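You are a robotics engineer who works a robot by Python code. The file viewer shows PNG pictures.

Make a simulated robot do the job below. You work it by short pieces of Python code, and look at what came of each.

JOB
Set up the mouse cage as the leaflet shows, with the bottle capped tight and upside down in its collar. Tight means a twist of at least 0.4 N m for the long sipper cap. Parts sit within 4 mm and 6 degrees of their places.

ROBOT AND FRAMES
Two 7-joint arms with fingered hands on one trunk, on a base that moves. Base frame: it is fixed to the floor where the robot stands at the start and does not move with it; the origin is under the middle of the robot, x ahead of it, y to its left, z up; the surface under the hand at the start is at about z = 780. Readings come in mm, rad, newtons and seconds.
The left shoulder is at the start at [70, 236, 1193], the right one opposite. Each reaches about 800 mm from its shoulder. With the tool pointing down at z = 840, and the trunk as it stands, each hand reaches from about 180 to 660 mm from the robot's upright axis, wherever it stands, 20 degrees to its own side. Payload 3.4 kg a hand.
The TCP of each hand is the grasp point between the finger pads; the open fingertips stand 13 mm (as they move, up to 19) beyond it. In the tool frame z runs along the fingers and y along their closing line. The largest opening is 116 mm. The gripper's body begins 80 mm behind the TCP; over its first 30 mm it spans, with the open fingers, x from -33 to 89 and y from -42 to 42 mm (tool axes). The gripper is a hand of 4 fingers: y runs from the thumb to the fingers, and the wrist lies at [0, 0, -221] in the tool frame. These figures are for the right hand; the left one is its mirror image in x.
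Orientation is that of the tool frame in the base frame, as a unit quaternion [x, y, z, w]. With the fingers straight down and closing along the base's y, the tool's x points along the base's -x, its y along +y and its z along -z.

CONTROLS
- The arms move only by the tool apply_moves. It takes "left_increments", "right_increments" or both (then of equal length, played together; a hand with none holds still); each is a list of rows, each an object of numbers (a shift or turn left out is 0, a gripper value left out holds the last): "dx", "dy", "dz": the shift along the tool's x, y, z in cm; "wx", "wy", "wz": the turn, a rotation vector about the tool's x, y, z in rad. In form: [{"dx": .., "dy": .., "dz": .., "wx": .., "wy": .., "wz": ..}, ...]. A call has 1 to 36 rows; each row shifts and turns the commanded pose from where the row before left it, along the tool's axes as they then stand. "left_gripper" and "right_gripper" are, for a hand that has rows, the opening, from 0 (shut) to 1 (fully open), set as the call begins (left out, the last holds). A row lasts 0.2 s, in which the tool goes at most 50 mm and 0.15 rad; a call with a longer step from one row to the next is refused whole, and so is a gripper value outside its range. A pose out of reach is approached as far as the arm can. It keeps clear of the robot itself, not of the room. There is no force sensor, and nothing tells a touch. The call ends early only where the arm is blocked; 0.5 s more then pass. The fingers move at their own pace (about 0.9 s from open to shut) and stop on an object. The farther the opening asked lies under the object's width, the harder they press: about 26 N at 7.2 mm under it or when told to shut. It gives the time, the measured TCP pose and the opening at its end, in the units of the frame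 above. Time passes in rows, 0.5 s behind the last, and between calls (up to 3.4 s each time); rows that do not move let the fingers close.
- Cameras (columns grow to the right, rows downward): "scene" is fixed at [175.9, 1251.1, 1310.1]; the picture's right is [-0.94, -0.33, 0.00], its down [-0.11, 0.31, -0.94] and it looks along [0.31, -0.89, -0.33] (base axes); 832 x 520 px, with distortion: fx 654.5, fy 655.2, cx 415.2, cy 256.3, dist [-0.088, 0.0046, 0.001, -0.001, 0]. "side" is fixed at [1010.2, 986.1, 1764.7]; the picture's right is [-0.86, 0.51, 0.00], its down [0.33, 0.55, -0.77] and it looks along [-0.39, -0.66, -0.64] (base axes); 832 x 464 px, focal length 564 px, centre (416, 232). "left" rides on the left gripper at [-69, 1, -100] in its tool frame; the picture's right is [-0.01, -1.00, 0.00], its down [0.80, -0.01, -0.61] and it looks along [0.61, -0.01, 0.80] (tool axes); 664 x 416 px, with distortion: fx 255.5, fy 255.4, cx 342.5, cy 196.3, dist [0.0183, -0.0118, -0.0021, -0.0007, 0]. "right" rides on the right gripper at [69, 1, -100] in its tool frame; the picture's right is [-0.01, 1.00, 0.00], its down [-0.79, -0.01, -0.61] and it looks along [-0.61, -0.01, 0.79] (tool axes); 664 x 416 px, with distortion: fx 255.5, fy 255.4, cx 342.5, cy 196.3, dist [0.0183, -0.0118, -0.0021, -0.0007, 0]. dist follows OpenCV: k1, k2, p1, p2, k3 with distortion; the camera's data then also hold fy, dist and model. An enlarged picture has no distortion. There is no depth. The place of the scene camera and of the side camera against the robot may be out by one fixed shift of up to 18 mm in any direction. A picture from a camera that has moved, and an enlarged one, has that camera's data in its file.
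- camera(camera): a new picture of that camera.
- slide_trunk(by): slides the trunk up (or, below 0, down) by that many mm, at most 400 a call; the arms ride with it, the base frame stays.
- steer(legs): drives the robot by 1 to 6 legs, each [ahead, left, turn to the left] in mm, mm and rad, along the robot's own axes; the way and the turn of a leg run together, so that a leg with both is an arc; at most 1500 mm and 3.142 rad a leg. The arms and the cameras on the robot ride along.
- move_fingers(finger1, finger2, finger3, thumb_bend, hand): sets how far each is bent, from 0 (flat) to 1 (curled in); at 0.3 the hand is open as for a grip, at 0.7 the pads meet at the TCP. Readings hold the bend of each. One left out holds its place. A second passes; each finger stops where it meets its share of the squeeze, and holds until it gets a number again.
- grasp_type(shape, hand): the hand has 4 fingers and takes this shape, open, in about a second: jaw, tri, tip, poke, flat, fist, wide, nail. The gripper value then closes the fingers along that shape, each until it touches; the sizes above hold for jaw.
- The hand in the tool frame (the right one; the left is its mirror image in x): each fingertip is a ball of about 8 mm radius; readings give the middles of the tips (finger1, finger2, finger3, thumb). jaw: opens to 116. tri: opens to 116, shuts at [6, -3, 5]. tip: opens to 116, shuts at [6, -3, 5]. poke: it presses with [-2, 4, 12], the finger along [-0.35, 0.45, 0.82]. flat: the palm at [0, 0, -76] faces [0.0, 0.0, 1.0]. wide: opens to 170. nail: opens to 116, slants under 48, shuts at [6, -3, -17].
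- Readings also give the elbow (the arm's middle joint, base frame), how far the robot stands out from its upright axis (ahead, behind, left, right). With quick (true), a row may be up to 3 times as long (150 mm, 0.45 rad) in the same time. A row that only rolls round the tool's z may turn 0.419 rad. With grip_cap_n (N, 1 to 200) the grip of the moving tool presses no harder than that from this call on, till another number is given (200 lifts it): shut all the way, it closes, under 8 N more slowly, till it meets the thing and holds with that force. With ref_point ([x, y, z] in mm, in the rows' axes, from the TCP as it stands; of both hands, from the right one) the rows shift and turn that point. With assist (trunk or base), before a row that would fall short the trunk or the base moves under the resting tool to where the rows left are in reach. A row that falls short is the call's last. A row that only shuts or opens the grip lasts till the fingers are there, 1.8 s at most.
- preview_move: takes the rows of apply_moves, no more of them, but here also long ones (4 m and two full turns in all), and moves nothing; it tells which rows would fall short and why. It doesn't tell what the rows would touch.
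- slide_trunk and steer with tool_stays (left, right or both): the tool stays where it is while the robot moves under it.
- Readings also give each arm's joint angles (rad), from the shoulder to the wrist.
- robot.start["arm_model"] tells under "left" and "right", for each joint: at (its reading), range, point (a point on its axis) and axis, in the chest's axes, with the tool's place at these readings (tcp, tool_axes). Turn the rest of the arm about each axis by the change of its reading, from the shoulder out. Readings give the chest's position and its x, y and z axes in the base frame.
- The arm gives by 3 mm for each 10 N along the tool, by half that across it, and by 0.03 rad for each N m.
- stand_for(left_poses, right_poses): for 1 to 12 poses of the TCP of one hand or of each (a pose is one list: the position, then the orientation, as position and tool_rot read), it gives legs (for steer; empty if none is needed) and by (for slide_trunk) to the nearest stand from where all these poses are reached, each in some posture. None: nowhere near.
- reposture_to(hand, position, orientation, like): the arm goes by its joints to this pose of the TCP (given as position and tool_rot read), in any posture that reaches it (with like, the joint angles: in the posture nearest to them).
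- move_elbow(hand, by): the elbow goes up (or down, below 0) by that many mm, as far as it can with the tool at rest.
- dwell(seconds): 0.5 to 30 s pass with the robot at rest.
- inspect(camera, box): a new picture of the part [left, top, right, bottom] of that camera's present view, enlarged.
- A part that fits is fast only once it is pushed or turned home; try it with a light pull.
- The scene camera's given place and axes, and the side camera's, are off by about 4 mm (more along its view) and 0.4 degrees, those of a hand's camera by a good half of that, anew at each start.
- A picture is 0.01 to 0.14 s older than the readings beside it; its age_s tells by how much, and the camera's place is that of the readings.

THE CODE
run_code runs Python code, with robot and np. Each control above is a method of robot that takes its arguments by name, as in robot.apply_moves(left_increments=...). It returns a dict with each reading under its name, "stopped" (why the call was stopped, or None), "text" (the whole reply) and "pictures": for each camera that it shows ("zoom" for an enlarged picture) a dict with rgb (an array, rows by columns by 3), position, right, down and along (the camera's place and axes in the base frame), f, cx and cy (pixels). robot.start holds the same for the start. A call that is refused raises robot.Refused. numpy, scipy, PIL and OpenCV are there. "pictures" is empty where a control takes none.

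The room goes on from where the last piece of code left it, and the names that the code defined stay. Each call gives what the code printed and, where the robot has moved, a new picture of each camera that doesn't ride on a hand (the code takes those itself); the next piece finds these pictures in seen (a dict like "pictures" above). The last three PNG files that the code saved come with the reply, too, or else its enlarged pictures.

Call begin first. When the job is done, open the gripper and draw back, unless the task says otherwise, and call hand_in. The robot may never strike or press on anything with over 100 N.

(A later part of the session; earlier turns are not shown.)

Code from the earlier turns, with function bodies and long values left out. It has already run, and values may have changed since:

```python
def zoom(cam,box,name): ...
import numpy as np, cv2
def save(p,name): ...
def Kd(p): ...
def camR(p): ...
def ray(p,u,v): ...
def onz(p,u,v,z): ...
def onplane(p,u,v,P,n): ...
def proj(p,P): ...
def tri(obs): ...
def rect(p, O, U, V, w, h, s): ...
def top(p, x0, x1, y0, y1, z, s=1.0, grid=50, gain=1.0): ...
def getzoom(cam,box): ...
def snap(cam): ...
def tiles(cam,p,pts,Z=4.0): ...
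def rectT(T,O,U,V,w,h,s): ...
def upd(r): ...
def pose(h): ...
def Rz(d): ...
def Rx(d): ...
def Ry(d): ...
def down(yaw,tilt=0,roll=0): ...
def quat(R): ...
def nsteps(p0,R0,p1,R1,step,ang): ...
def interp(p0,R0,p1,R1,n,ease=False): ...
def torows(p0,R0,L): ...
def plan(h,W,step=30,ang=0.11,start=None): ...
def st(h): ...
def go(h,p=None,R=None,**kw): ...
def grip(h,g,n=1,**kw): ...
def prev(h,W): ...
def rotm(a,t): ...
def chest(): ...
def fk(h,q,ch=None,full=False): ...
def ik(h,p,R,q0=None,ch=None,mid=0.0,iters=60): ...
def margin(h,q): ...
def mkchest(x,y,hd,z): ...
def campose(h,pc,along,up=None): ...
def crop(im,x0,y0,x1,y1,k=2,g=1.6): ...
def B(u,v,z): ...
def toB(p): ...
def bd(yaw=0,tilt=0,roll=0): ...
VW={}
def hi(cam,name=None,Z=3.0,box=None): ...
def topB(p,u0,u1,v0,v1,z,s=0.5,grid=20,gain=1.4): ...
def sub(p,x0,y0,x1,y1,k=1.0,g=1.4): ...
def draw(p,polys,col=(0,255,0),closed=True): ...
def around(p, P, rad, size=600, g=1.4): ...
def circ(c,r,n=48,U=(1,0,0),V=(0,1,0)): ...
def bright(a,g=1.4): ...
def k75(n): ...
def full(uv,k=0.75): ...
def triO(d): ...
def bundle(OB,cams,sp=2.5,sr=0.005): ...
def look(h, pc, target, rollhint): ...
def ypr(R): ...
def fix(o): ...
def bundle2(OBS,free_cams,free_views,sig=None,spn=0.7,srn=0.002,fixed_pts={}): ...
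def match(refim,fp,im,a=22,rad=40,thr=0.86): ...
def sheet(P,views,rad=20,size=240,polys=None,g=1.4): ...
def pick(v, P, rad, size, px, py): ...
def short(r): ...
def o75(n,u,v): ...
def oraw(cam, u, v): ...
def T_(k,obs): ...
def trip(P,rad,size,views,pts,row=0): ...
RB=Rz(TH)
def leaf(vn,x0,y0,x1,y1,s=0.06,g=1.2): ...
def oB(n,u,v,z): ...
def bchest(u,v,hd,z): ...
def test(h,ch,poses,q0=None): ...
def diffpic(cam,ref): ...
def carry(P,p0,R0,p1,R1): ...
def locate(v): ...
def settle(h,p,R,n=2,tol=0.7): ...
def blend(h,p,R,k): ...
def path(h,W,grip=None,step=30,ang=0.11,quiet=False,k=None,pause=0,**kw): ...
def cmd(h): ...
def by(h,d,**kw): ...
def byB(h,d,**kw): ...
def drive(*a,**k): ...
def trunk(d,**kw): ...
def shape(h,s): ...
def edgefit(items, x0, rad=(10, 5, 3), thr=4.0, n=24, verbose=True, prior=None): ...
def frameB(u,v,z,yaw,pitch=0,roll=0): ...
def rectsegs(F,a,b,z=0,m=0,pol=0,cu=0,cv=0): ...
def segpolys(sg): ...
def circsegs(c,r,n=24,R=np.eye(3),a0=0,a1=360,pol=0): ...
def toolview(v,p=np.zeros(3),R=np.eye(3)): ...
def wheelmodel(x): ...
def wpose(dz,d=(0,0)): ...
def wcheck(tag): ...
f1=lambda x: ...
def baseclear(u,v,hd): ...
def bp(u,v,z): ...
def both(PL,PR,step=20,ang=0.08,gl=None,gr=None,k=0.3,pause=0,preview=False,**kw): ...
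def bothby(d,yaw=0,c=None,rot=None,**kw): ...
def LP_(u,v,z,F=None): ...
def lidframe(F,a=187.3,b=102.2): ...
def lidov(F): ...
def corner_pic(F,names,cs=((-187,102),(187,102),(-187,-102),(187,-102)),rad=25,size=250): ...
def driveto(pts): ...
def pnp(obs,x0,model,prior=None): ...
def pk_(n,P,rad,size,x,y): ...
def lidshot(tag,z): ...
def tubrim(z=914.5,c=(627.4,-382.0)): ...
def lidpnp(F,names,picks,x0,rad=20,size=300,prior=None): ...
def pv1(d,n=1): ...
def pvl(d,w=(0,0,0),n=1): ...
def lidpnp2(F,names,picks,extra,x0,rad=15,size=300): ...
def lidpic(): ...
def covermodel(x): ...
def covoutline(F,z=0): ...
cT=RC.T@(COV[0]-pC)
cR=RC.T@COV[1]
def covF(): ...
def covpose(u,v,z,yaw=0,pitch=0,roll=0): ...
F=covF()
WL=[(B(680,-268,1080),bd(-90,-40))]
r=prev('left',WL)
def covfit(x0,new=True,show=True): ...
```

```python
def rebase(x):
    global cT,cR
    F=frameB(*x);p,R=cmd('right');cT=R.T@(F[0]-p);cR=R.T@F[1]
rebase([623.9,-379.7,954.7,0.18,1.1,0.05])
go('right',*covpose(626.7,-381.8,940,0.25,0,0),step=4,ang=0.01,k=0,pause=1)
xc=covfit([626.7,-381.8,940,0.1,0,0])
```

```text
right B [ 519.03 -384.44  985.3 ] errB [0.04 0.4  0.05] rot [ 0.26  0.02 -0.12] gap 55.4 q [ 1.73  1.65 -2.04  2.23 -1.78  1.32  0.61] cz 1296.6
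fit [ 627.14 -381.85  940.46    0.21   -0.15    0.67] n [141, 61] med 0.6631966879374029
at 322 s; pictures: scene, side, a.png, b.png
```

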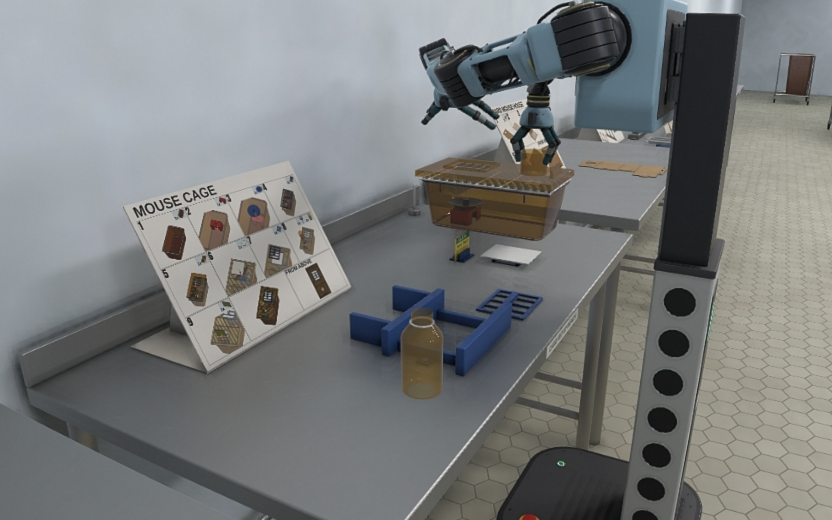

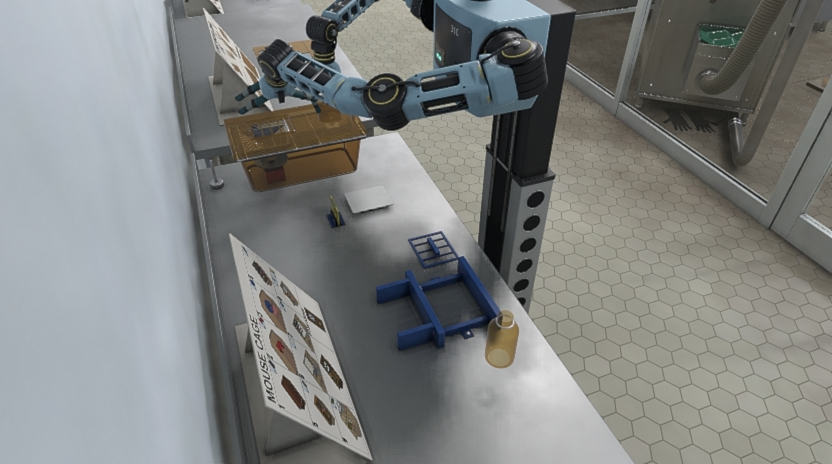

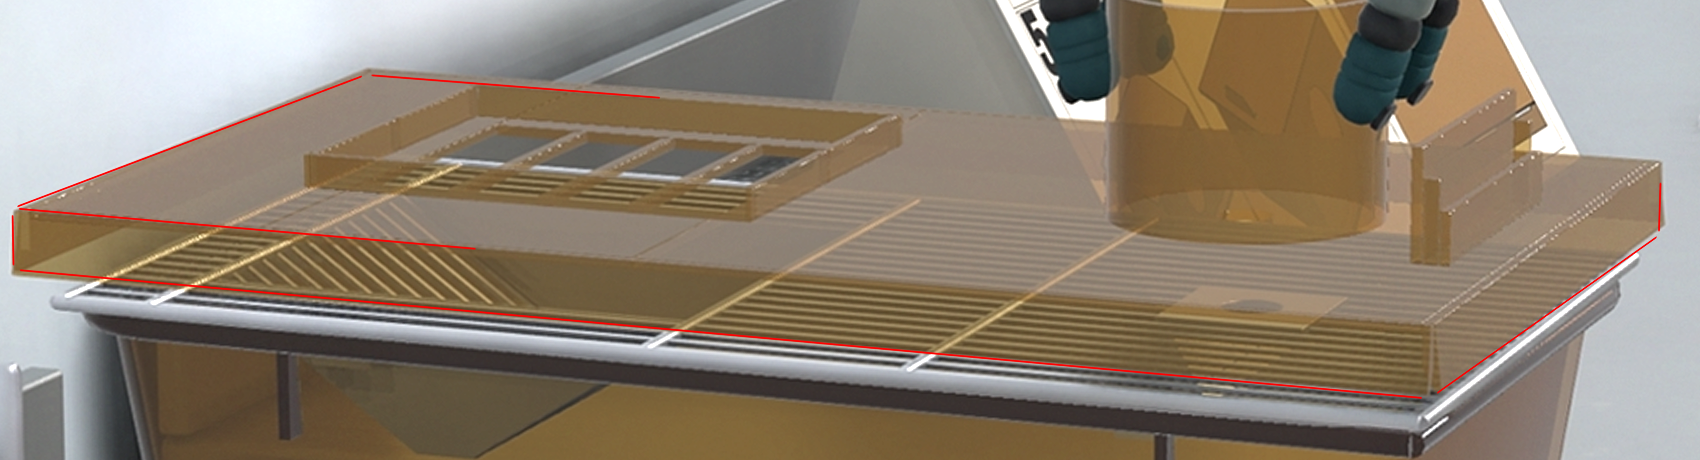

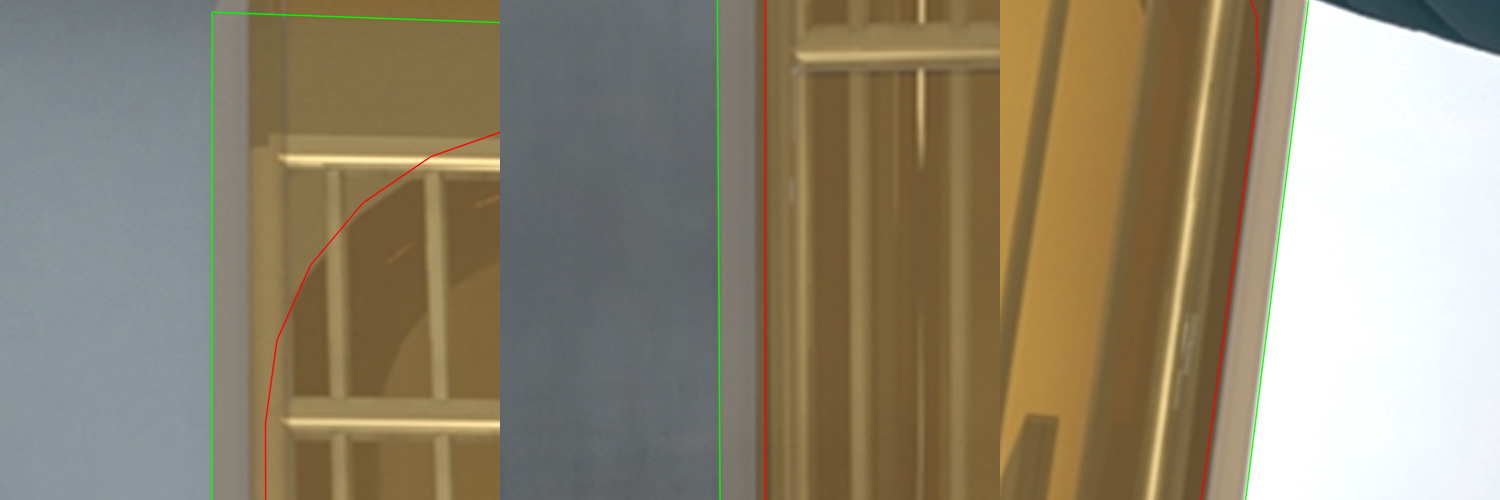

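```python
go('right',*covpose(626.4,-381.4,931,0.31,0,-0.15),step=2,ang=0.01,k=0,pause=1)
xc=covfit([626.7,-381.5,931,0.25,0,0.2],show=False)
go('right',*covpose(626.6,-381.4,924,0.25,0,-0.15),step=2,ang=0.01,k=0,pause=1)
xc=covfit([626.7,-381.5,924,0.25,0,0.2])
```

```text
right B [ 518.62 -384.41  975.5 ] errB [-0.07  0.03 -0.76] rot [ 0.41  0.02 -0.18] gap 55.4 q [ 1.71  1.64 -2.05  2.22 -1.8   1.29  0.62] cz 1296.6
fit [ 626.46 -381.47  931.5     0.18   -0.22    0.12] n [153, 59] med 0.6849504396204789
right B [ 518.05 -383.99  969.  ] errB [-0.84  0.34 -0.26] rot [ 0.41  0.02 -0.12] gap 55.4 q [ 1.7   1.62 -2.06  2.21 -1.81  1.27  0.62] cz 1296.6
fit [ 626.43 -380.63  924.98   -0.13   -0.07   -0.13] n [135, 58] med 0.5198511747344853
at 325 s; pictures: scene, side, a.png, b.png
```

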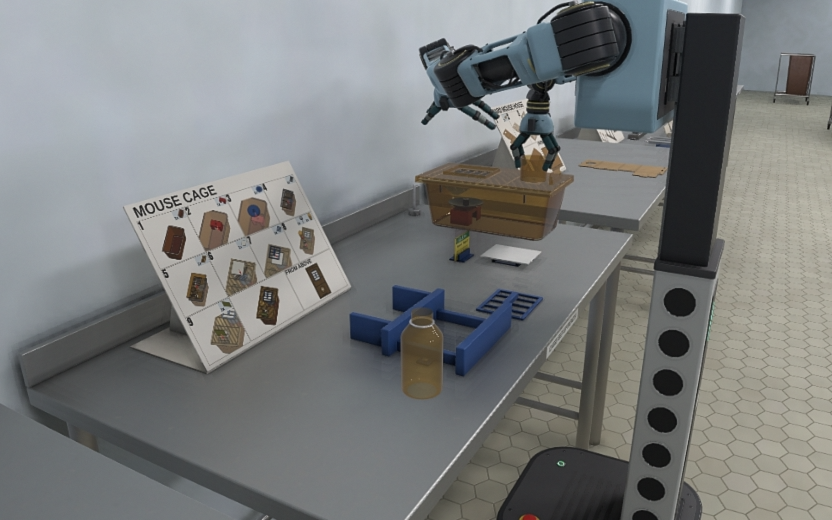

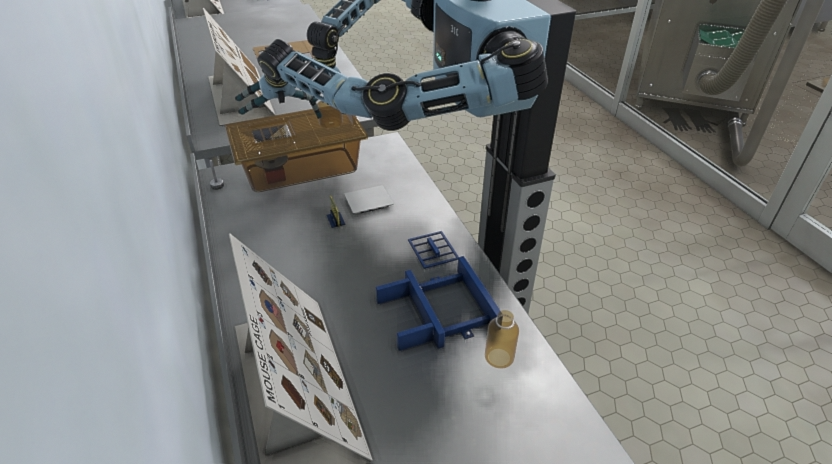

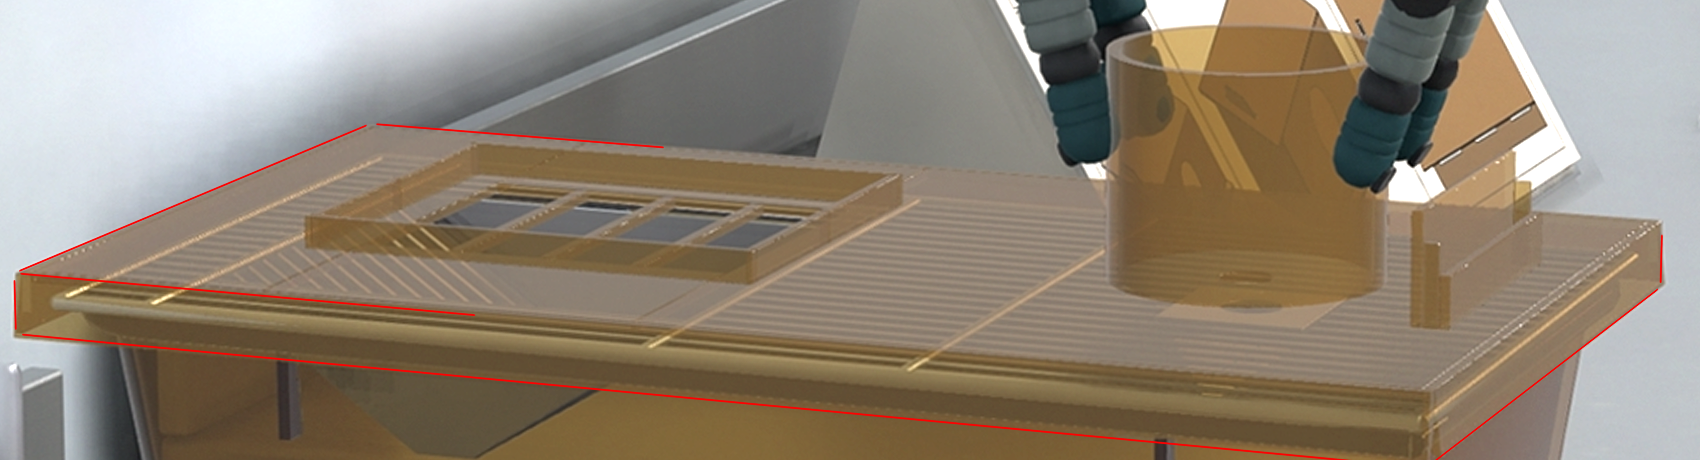

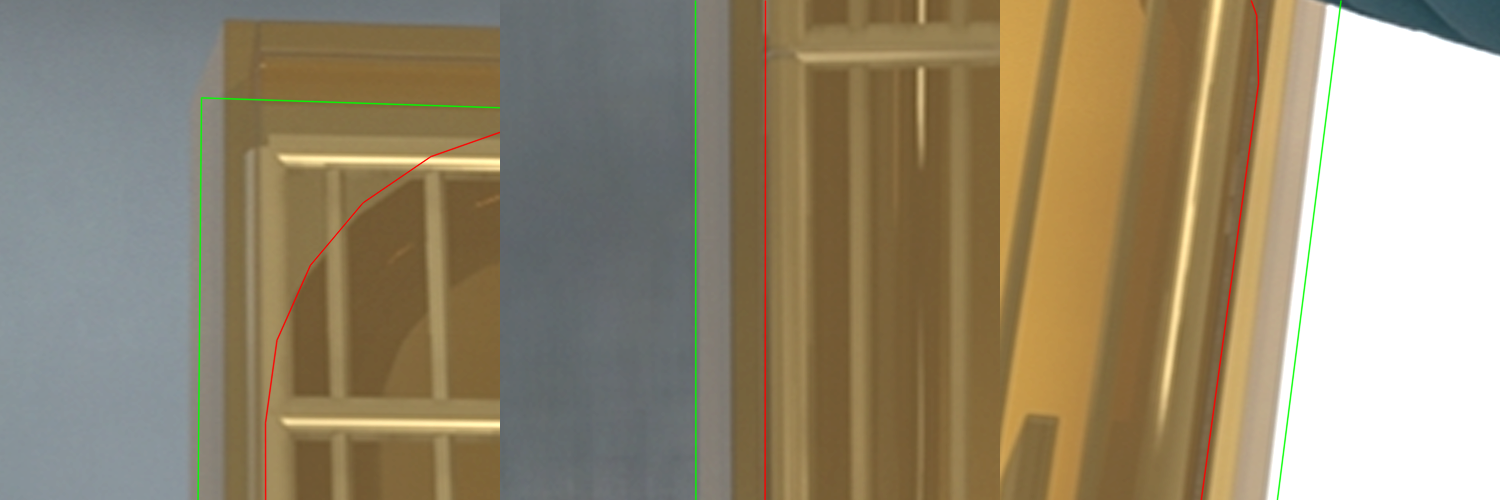

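```python
import inspect as _ins
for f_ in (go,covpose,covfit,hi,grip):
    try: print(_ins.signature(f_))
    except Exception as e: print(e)
print(pose('right'))
go('right',*covpose(626.9,-381.7,921,0.2,0,-0.15),step=2,ang=0.01,k=0)
print(toB(pose('right')[0]), toB(cmd('right')[0]))
```

```text
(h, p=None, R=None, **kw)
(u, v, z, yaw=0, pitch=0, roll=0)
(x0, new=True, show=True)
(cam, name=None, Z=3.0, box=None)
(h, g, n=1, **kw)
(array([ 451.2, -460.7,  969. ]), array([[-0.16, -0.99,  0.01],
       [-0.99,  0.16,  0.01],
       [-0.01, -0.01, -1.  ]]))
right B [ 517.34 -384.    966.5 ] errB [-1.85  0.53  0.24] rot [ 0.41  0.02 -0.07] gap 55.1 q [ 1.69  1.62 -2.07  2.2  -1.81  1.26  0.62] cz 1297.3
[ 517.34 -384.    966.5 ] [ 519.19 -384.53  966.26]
at 327 s; pictures: scene, side
```

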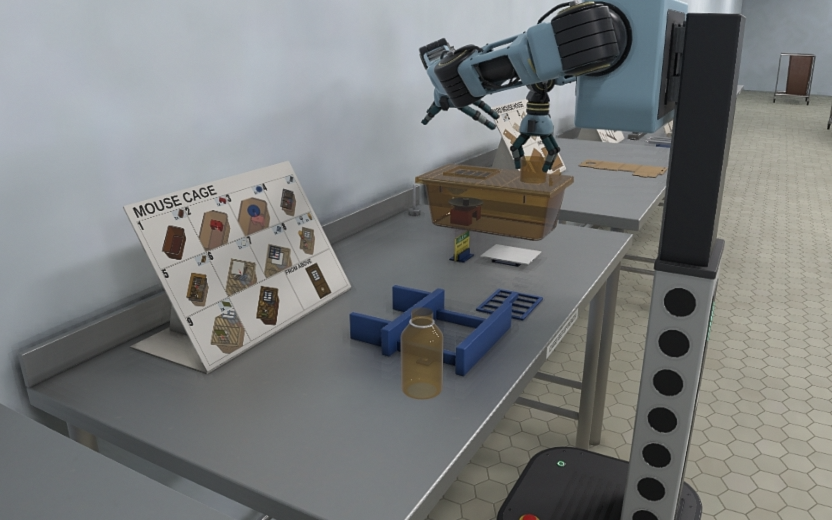

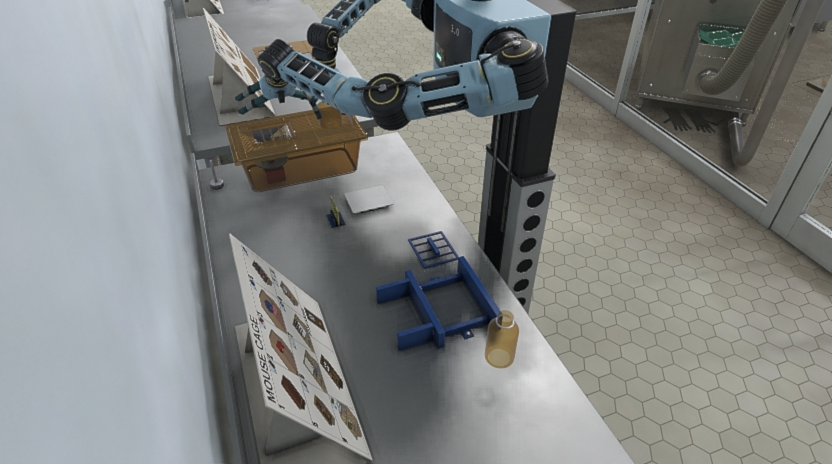

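```python
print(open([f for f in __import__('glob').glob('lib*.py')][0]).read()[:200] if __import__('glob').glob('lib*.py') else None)
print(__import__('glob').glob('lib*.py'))
xx=covfit([626.5,-381.5,922,0.2,0,0])
print(xx)
```

```text
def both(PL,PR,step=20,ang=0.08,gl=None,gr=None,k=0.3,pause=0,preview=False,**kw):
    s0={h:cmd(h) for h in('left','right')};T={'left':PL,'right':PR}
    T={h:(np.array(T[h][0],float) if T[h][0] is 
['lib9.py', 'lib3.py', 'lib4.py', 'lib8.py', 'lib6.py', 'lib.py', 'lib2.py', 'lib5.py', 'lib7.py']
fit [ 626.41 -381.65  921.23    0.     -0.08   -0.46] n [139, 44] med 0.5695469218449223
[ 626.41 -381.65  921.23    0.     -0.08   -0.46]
at 327 s; pictures: a.png, b.png
```

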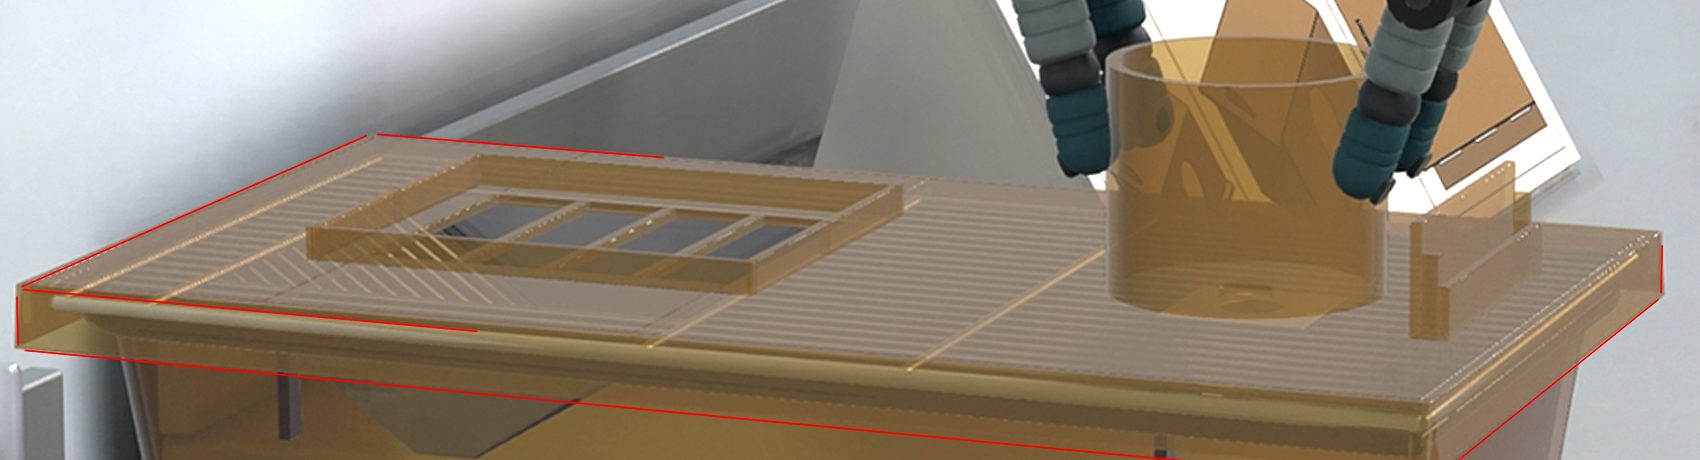

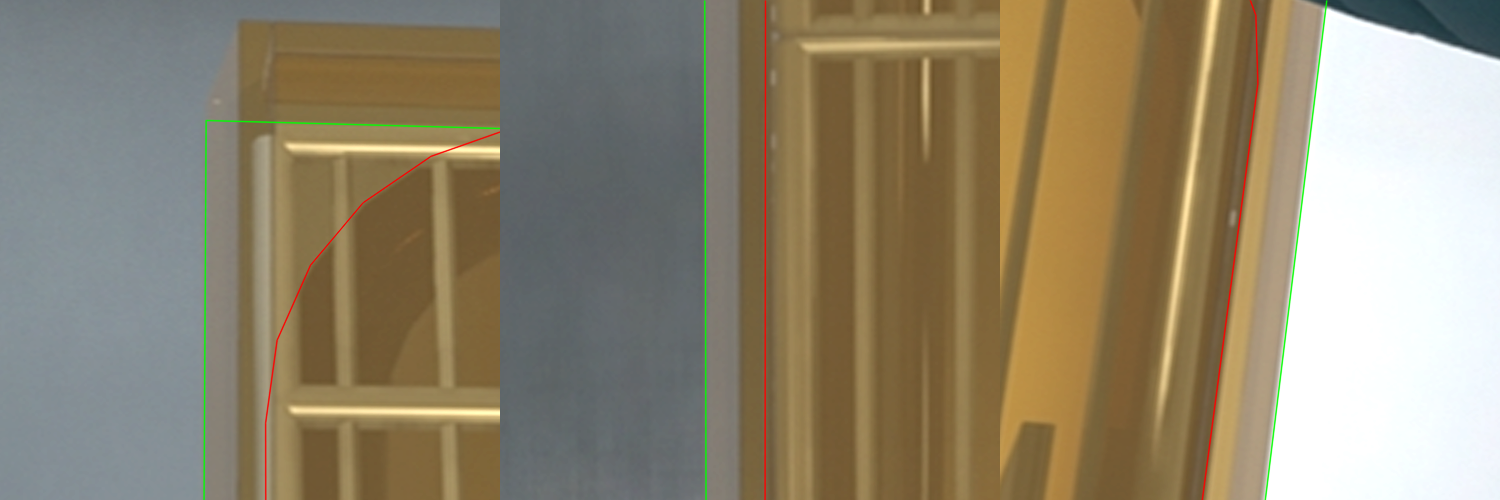

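```python
byB('right',0,0,-0.7) if False else None
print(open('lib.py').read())
```

```text
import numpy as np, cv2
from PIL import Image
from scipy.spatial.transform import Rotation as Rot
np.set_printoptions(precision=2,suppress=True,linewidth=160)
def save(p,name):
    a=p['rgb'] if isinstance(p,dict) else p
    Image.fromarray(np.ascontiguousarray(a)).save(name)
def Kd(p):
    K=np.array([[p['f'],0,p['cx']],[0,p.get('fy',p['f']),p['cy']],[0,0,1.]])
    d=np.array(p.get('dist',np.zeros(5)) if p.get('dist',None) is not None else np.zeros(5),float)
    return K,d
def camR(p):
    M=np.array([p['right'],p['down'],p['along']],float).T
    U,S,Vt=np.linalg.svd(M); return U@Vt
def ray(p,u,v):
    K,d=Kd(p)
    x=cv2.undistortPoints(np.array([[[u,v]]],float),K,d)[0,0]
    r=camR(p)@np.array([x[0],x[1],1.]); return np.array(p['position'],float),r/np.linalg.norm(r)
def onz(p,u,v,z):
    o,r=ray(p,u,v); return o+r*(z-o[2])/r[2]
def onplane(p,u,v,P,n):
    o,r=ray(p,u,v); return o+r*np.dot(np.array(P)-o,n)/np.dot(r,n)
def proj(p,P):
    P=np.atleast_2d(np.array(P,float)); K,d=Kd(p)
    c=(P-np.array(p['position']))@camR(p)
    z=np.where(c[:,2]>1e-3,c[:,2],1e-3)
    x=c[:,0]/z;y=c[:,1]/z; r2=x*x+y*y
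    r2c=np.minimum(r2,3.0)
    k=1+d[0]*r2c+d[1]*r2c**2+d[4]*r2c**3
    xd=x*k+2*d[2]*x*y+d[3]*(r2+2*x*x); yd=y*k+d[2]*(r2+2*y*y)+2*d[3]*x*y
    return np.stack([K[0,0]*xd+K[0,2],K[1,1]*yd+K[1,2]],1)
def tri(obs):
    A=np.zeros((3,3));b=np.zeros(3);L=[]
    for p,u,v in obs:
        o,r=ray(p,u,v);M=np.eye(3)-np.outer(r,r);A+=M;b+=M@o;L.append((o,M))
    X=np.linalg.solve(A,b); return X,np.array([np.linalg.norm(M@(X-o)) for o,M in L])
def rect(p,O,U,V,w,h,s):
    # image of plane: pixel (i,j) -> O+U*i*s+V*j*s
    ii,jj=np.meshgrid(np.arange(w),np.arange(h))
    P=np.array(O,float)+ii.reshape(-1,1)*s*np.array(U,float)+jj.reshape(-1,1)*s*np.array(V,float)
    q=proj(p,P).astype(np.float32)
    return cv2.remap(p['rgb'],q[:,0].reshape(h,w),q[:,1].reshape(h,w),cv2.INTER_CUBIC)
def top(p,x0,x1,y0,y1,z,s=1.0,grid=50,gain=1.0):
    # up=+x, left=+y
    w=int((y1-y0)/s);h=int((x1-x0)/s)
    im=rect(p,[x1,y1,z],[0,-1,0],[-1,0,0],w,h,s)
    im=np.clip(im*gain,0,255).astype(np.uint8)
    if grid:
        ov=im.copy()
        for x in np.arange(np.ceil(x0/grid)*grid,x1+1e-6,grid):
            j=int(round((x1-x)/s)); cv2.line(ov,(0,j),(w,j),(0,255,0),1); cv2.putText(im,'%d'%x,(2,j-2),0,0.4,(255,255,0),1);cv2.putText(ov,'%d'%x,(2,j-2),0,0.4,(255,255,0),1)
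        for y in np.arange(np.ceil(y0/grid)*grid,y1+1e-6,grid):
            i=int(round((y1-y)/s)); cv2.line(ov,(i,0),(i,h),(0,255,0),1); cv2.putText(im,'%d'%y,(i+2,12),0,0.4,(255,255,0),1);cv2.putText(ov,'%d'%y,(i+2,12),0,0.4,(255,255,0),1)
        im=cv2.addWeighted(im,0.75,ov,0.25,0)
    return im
at 327 s; pictures: none, as the robot has not moved
```

```python
grip('right',0.60,2)
grip('right',0.72,2)
byB('right',(0,0,70),step=15)
xx=covfit([626.5,-381.5,921,0.0,0,0])
```

```text
right p [ 450.8 -460.9  965.8] ypr [81.08  0.09 -0.98] gap 69.4 q [ 1.69  1.62 -2.07  2.21 -1.82  1.26  0.63] bend [0.46, 0.45, 0.46, 0.47] chestz 1297.3
right p [ 450.7 -461.   965.7] ypr [81.08  0.09 -0.98] gap 81.1 q [ 1.69  1.62 -2.07  2.21 -1.82  1.26  0.63] bend [0.41, 0.42, 0.41, 0.43] chestz 1297.3
right B [ 518.12 -383.78 1037.3 ] errB [-1.07  0.76  1.04] rot [-0.14 -0.27 -0.08] gap 81.1 q [ 1.77  1.68 -1.9   2.28 -1.68  1.47  0.6 ] cz 1297.3
fit [ 626.27 -381.66  920.38   -0.02   -0.39   -0.38] n [136, 39] med 0.5398294662419532
at 330 s; pictures: scene, side, a.png, b.png
```

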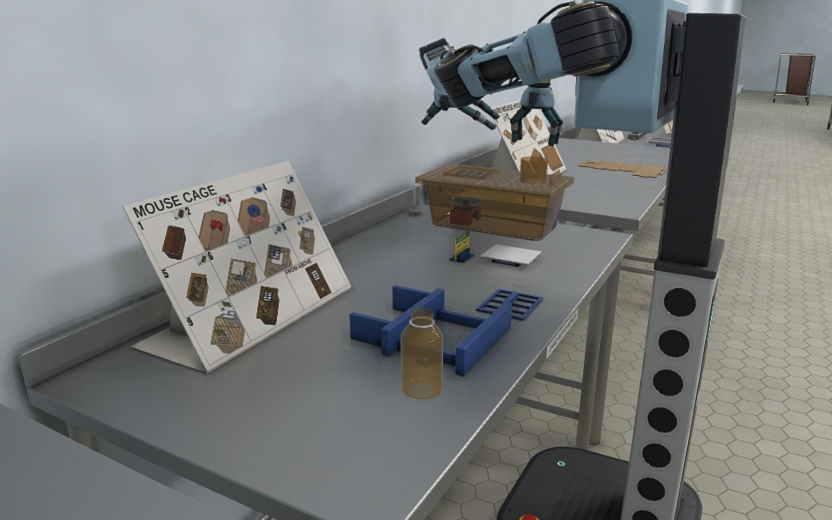

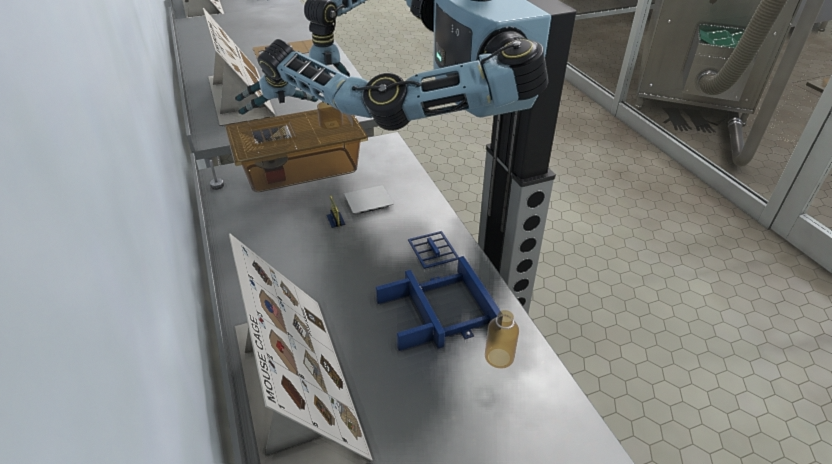

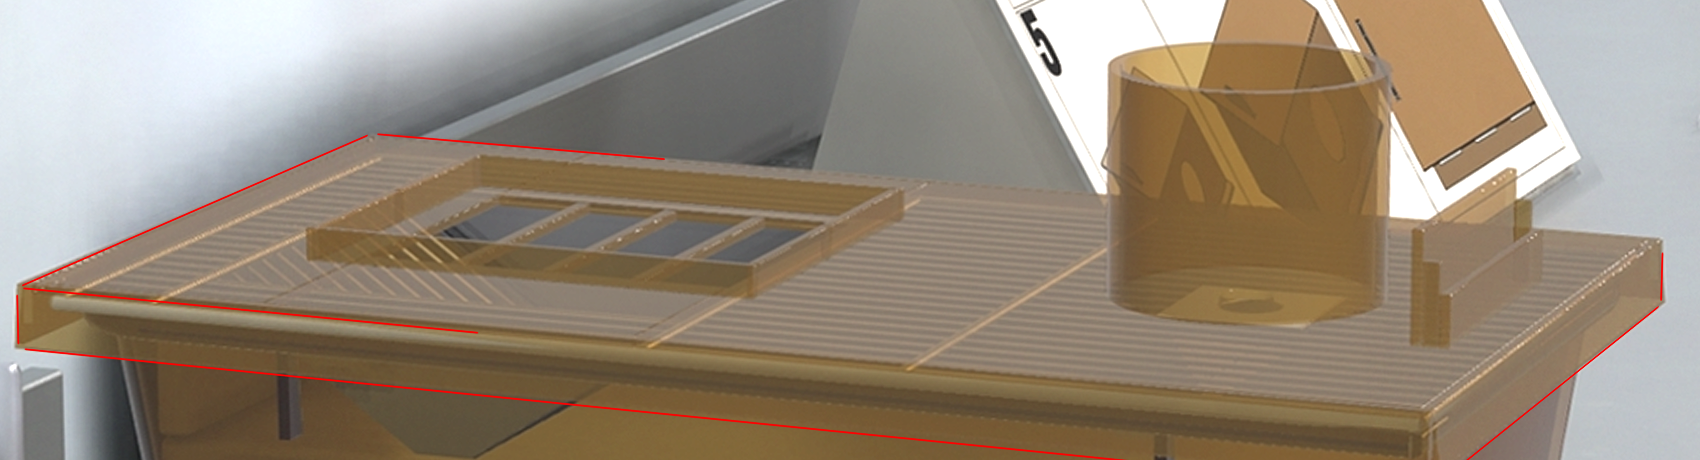

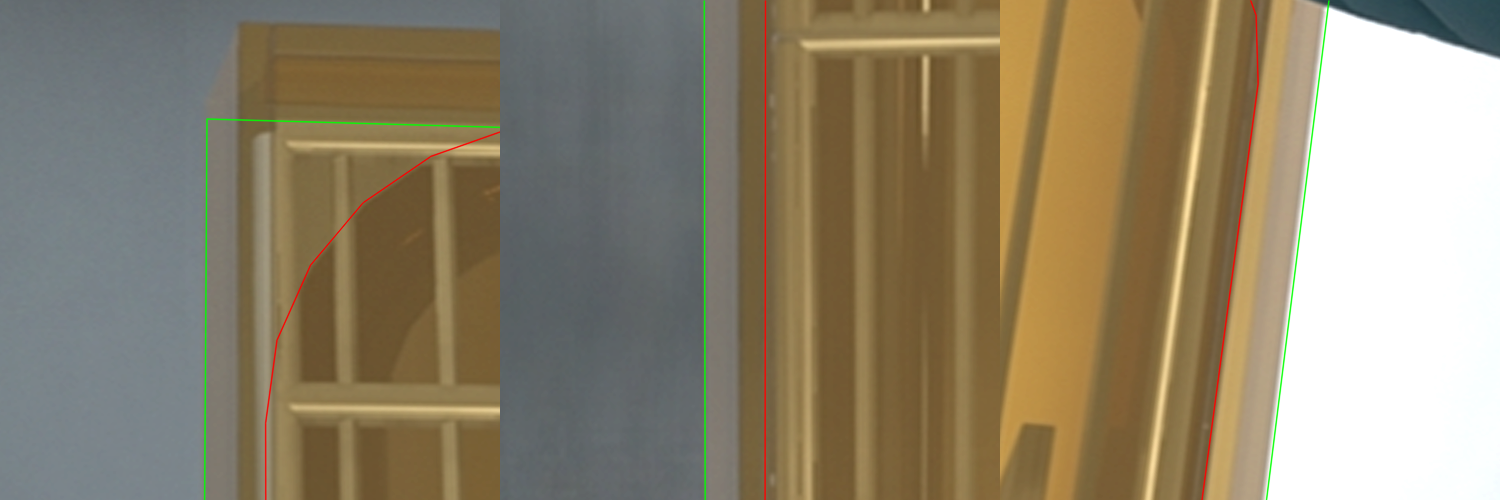

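```python
vs=hi('scene','sc_cov',6,[405,140,590,250])
a=around(vs,B(810,-280,915),35,600,1.5)['rgb'];b=around(vs,B(442,-280,915),35,600,1.5)['rgb'];c_=around(vs,B(442,-484,915),35,600,1.5)['rgb']
save(np.hstack([a,b,c_]),'a.png')
print(list(VW.keys()))
```

```text
['L1', 'L2', 'L3', 'scene', 'side', 'L4', 'L5', 'L6', 'L7', 'L8', 'L9', 'R1', 'R2', 'R3', 'R4', 'R5', 'R6', 'R7', 'R8', 'R9', 'scene2', 'side2', 'R10', 'R11', 'R12', 'sc', 'sd', 'R13', 'R14', 'L10', 'R15', 'R16', 'sc4', 'sc2', 'sc0.5', 'sc-1', 'sc-2', 'sc-3', 'sc-4', 'R17', 'R18', 'R19', 'R20', 'R21', 'R22', 'R23', 'R24', 'R25', 'sca', 'sda', 'scb', 'sdb', 'R26', 'scc', 'sdc', 'R27', 'scd', 'sdd', 'R28', 'L11', 'R29', 'L12', 'R30', 'sc3', 'L13', 'R31', 'La', 'Ra', 'R32', 'R33', 'R34', 'R35', 'R36', 'R37', 'sc_cov']
at 330 s; pictures: a.png
```

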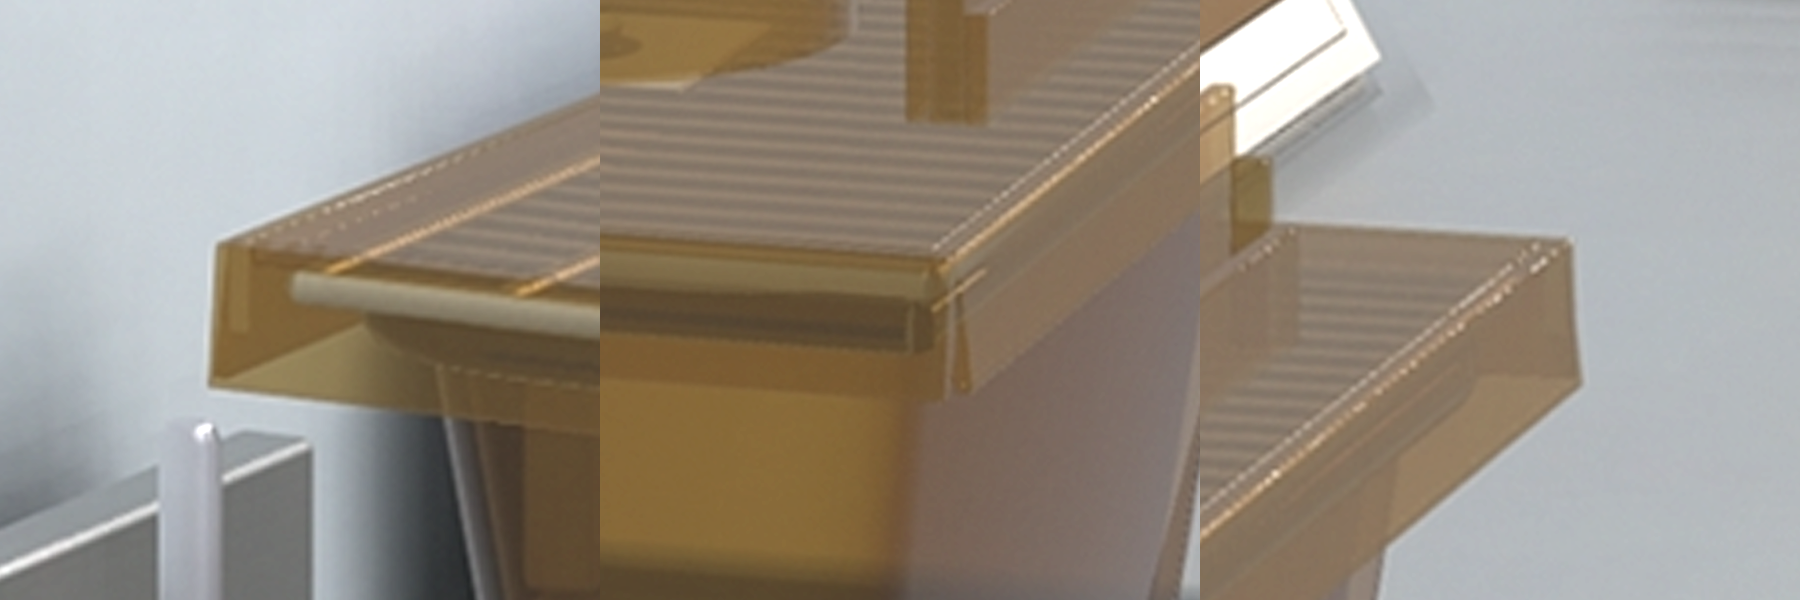

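```python
def sideB(p,u0,u1,z0,z1,v,s=0.25,gain=1.5,grid=5,sx=None):
    sx=sx or s
    w=int((u1-u0)/sx);h=int((z1-z0)/s)
    im=bright(rect(p,B(u1,v,z1),-RB[:,0]*sx/s,[0,0,-1],w,h,s),float(gain))
    if grid:
        ov=im.copy()
        for z in np.arange(np.ceil(z0/grid)*grid,z1+1e-6,grid):
            j=int(round((z1-z)/s)); cv2.line(ov,(0,j),(w,j),(0,255,0),1)
            for a in(im,ov):cv2.putText(a,'%d'%z,(2,j-2),0,0.4,(255,255,0),1)
        gu=20 if (u1-u0)>100 else 10
        for u in np.arange(np.ceil(u0/gu)*gu,u1+1e-6,gu):
            i=int(round((u1-u)/sx)); cv2.line(ov,(i,0),(i,h),(0,255,0),1)
            for a in(im,ov):cv2.putText(a,'%d'%u,(i+2,12),0,0.4,(255,255,0),1)
        im=cv2.addWeighted(im,0.8,ov,0.2,0)
    return im
save(sideB(vs,420,835,895,935,-274.7,0.08,1.5,5,0.25),'a.png')
```

```text
at 330 s; pictures: a.png
```

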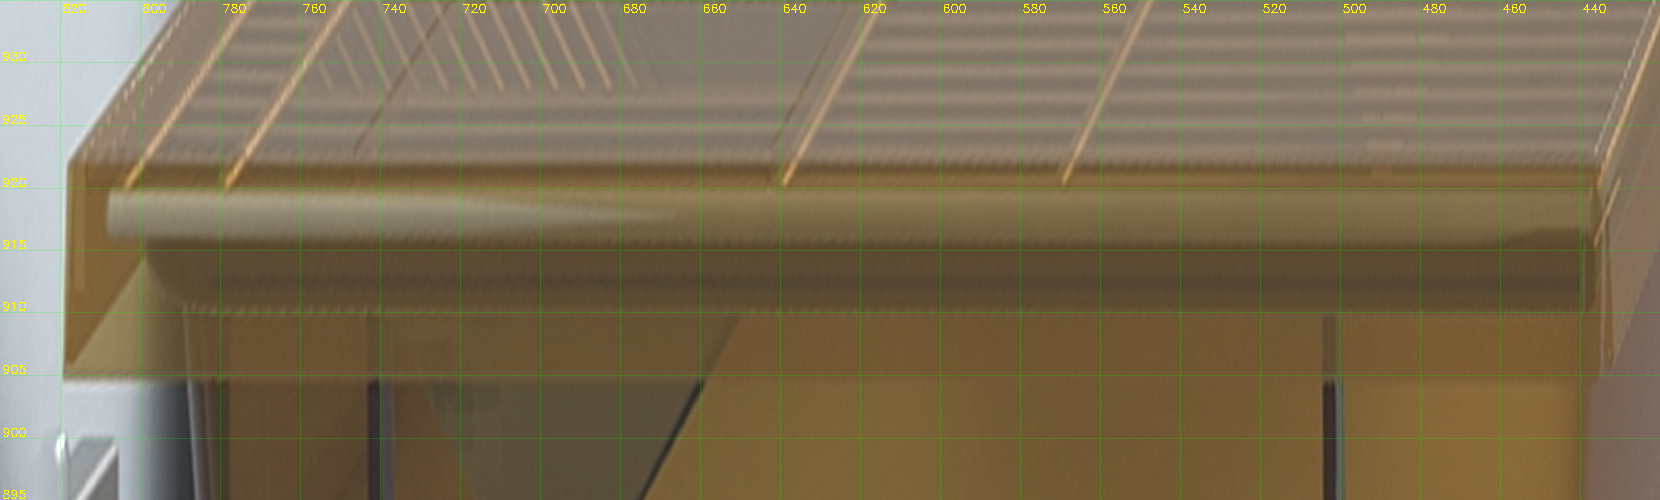

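```python
vl=hi('scene','leaf',6,[120,155,360,380])
save(bright(vl,1.1),'a.png')
for k_ in ('L1','L2','L3','L4','L5','L6','L7','L8','L9'):
    print(k_,toB(VW[k_]['position']),toB(VW[k_]['along']))
```

```text
L1 [ 368.49  403.58 1165.44] [ 0.51  0.01 -0.86]
L2 [ 475.6   425.58 1174.4 ] [ 0.01 -0.39 -0.92]
L3 [ 486.68  336.13 1181.03] [-0.14 -0.01 -0.99]
L4 [ 606.65  335.7  1159.33] [ 0.37 -0.01 -0.93]
L5 [ 576.07  537.69 1137.24] [ 0.14 -0.46 -0.88]
L6 [ 542.9   528.03 1090.31] [ 0.53 -0.46 -0.71]
L7 [ 495.42  477.47 1061.67] [ 0.78 -0.27 -0.57]
L8 [ 489.57  217.24 1068.88] [ 0.83  0.16 -0.53]
L9 [ 381.38  333.8  1085.71] [ 0.74  0.01 -0.67]
at 330 s; pictures: a.png
```

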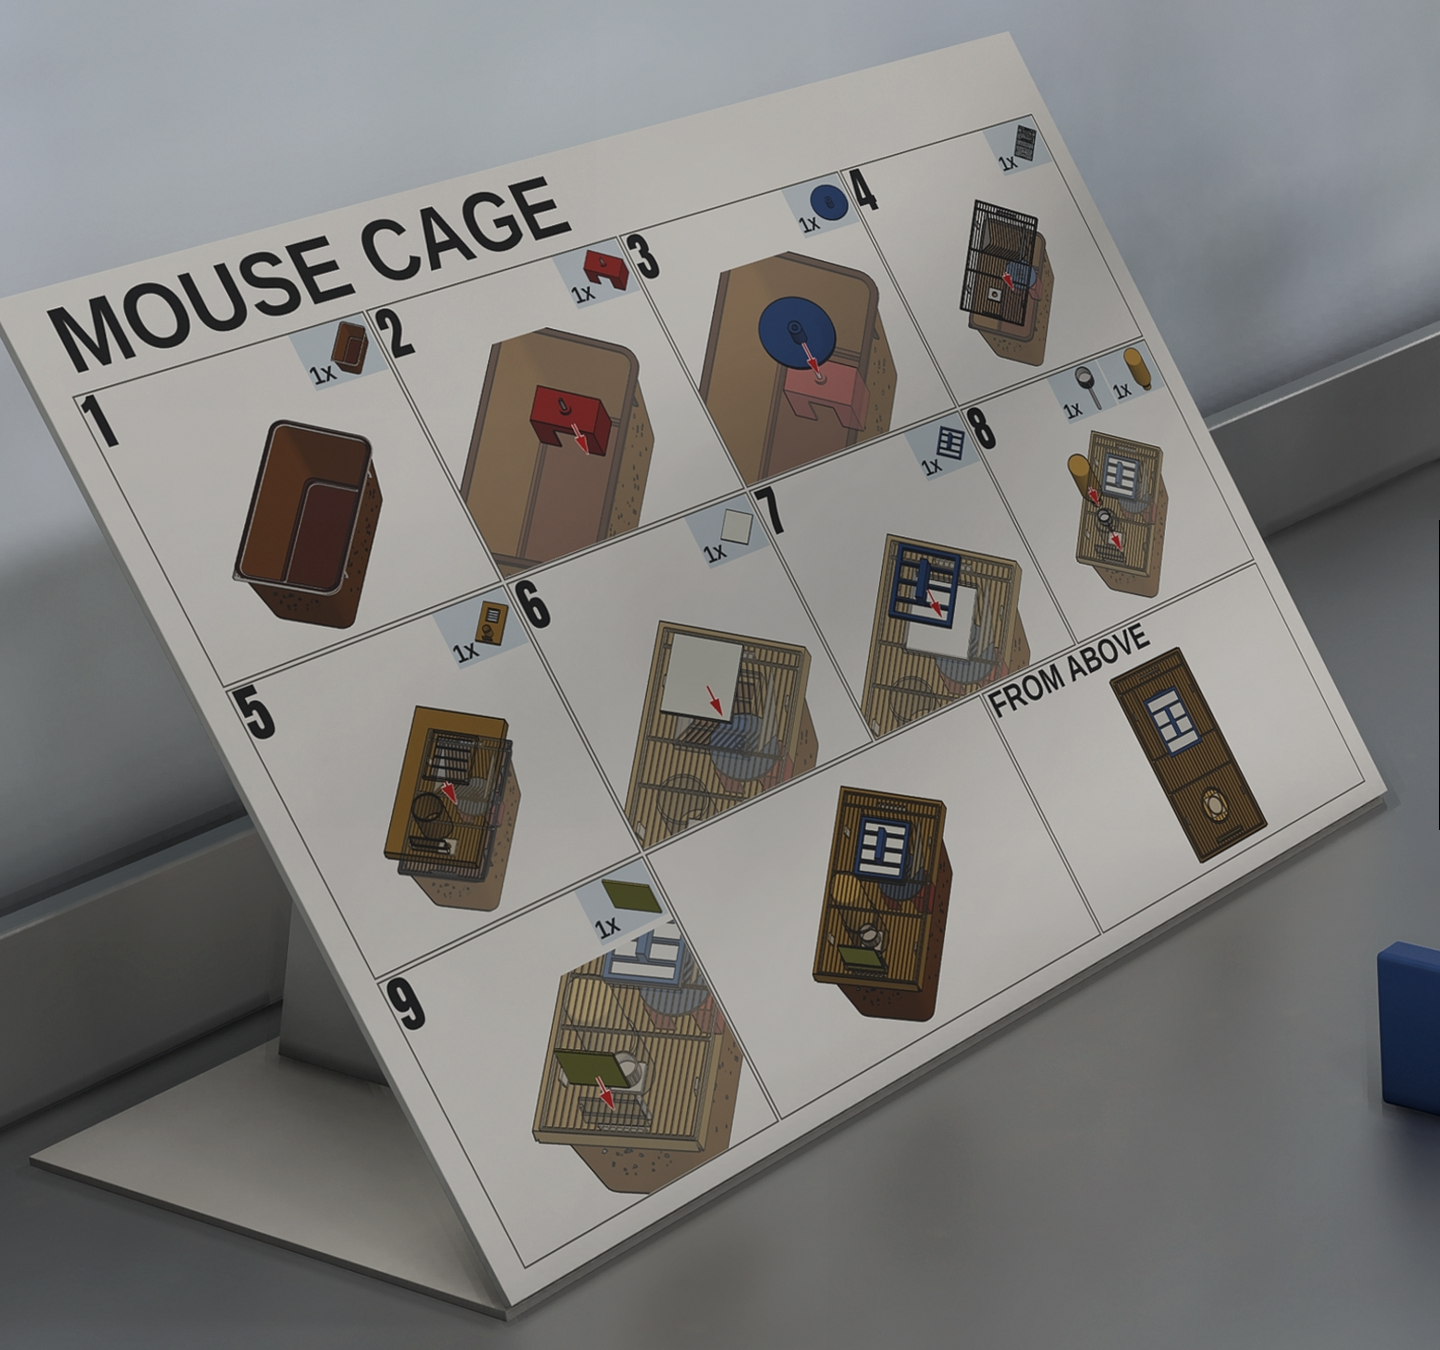

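```python
vL=hi('left','L20',3)
save(bright(vL,1.2),'a.png')
save(topB(vL,620,780,-450,-314,929.5,0.15,10,1.3),'b.png')
```

```text
at 330 s; pictures: a.png, b.png
```

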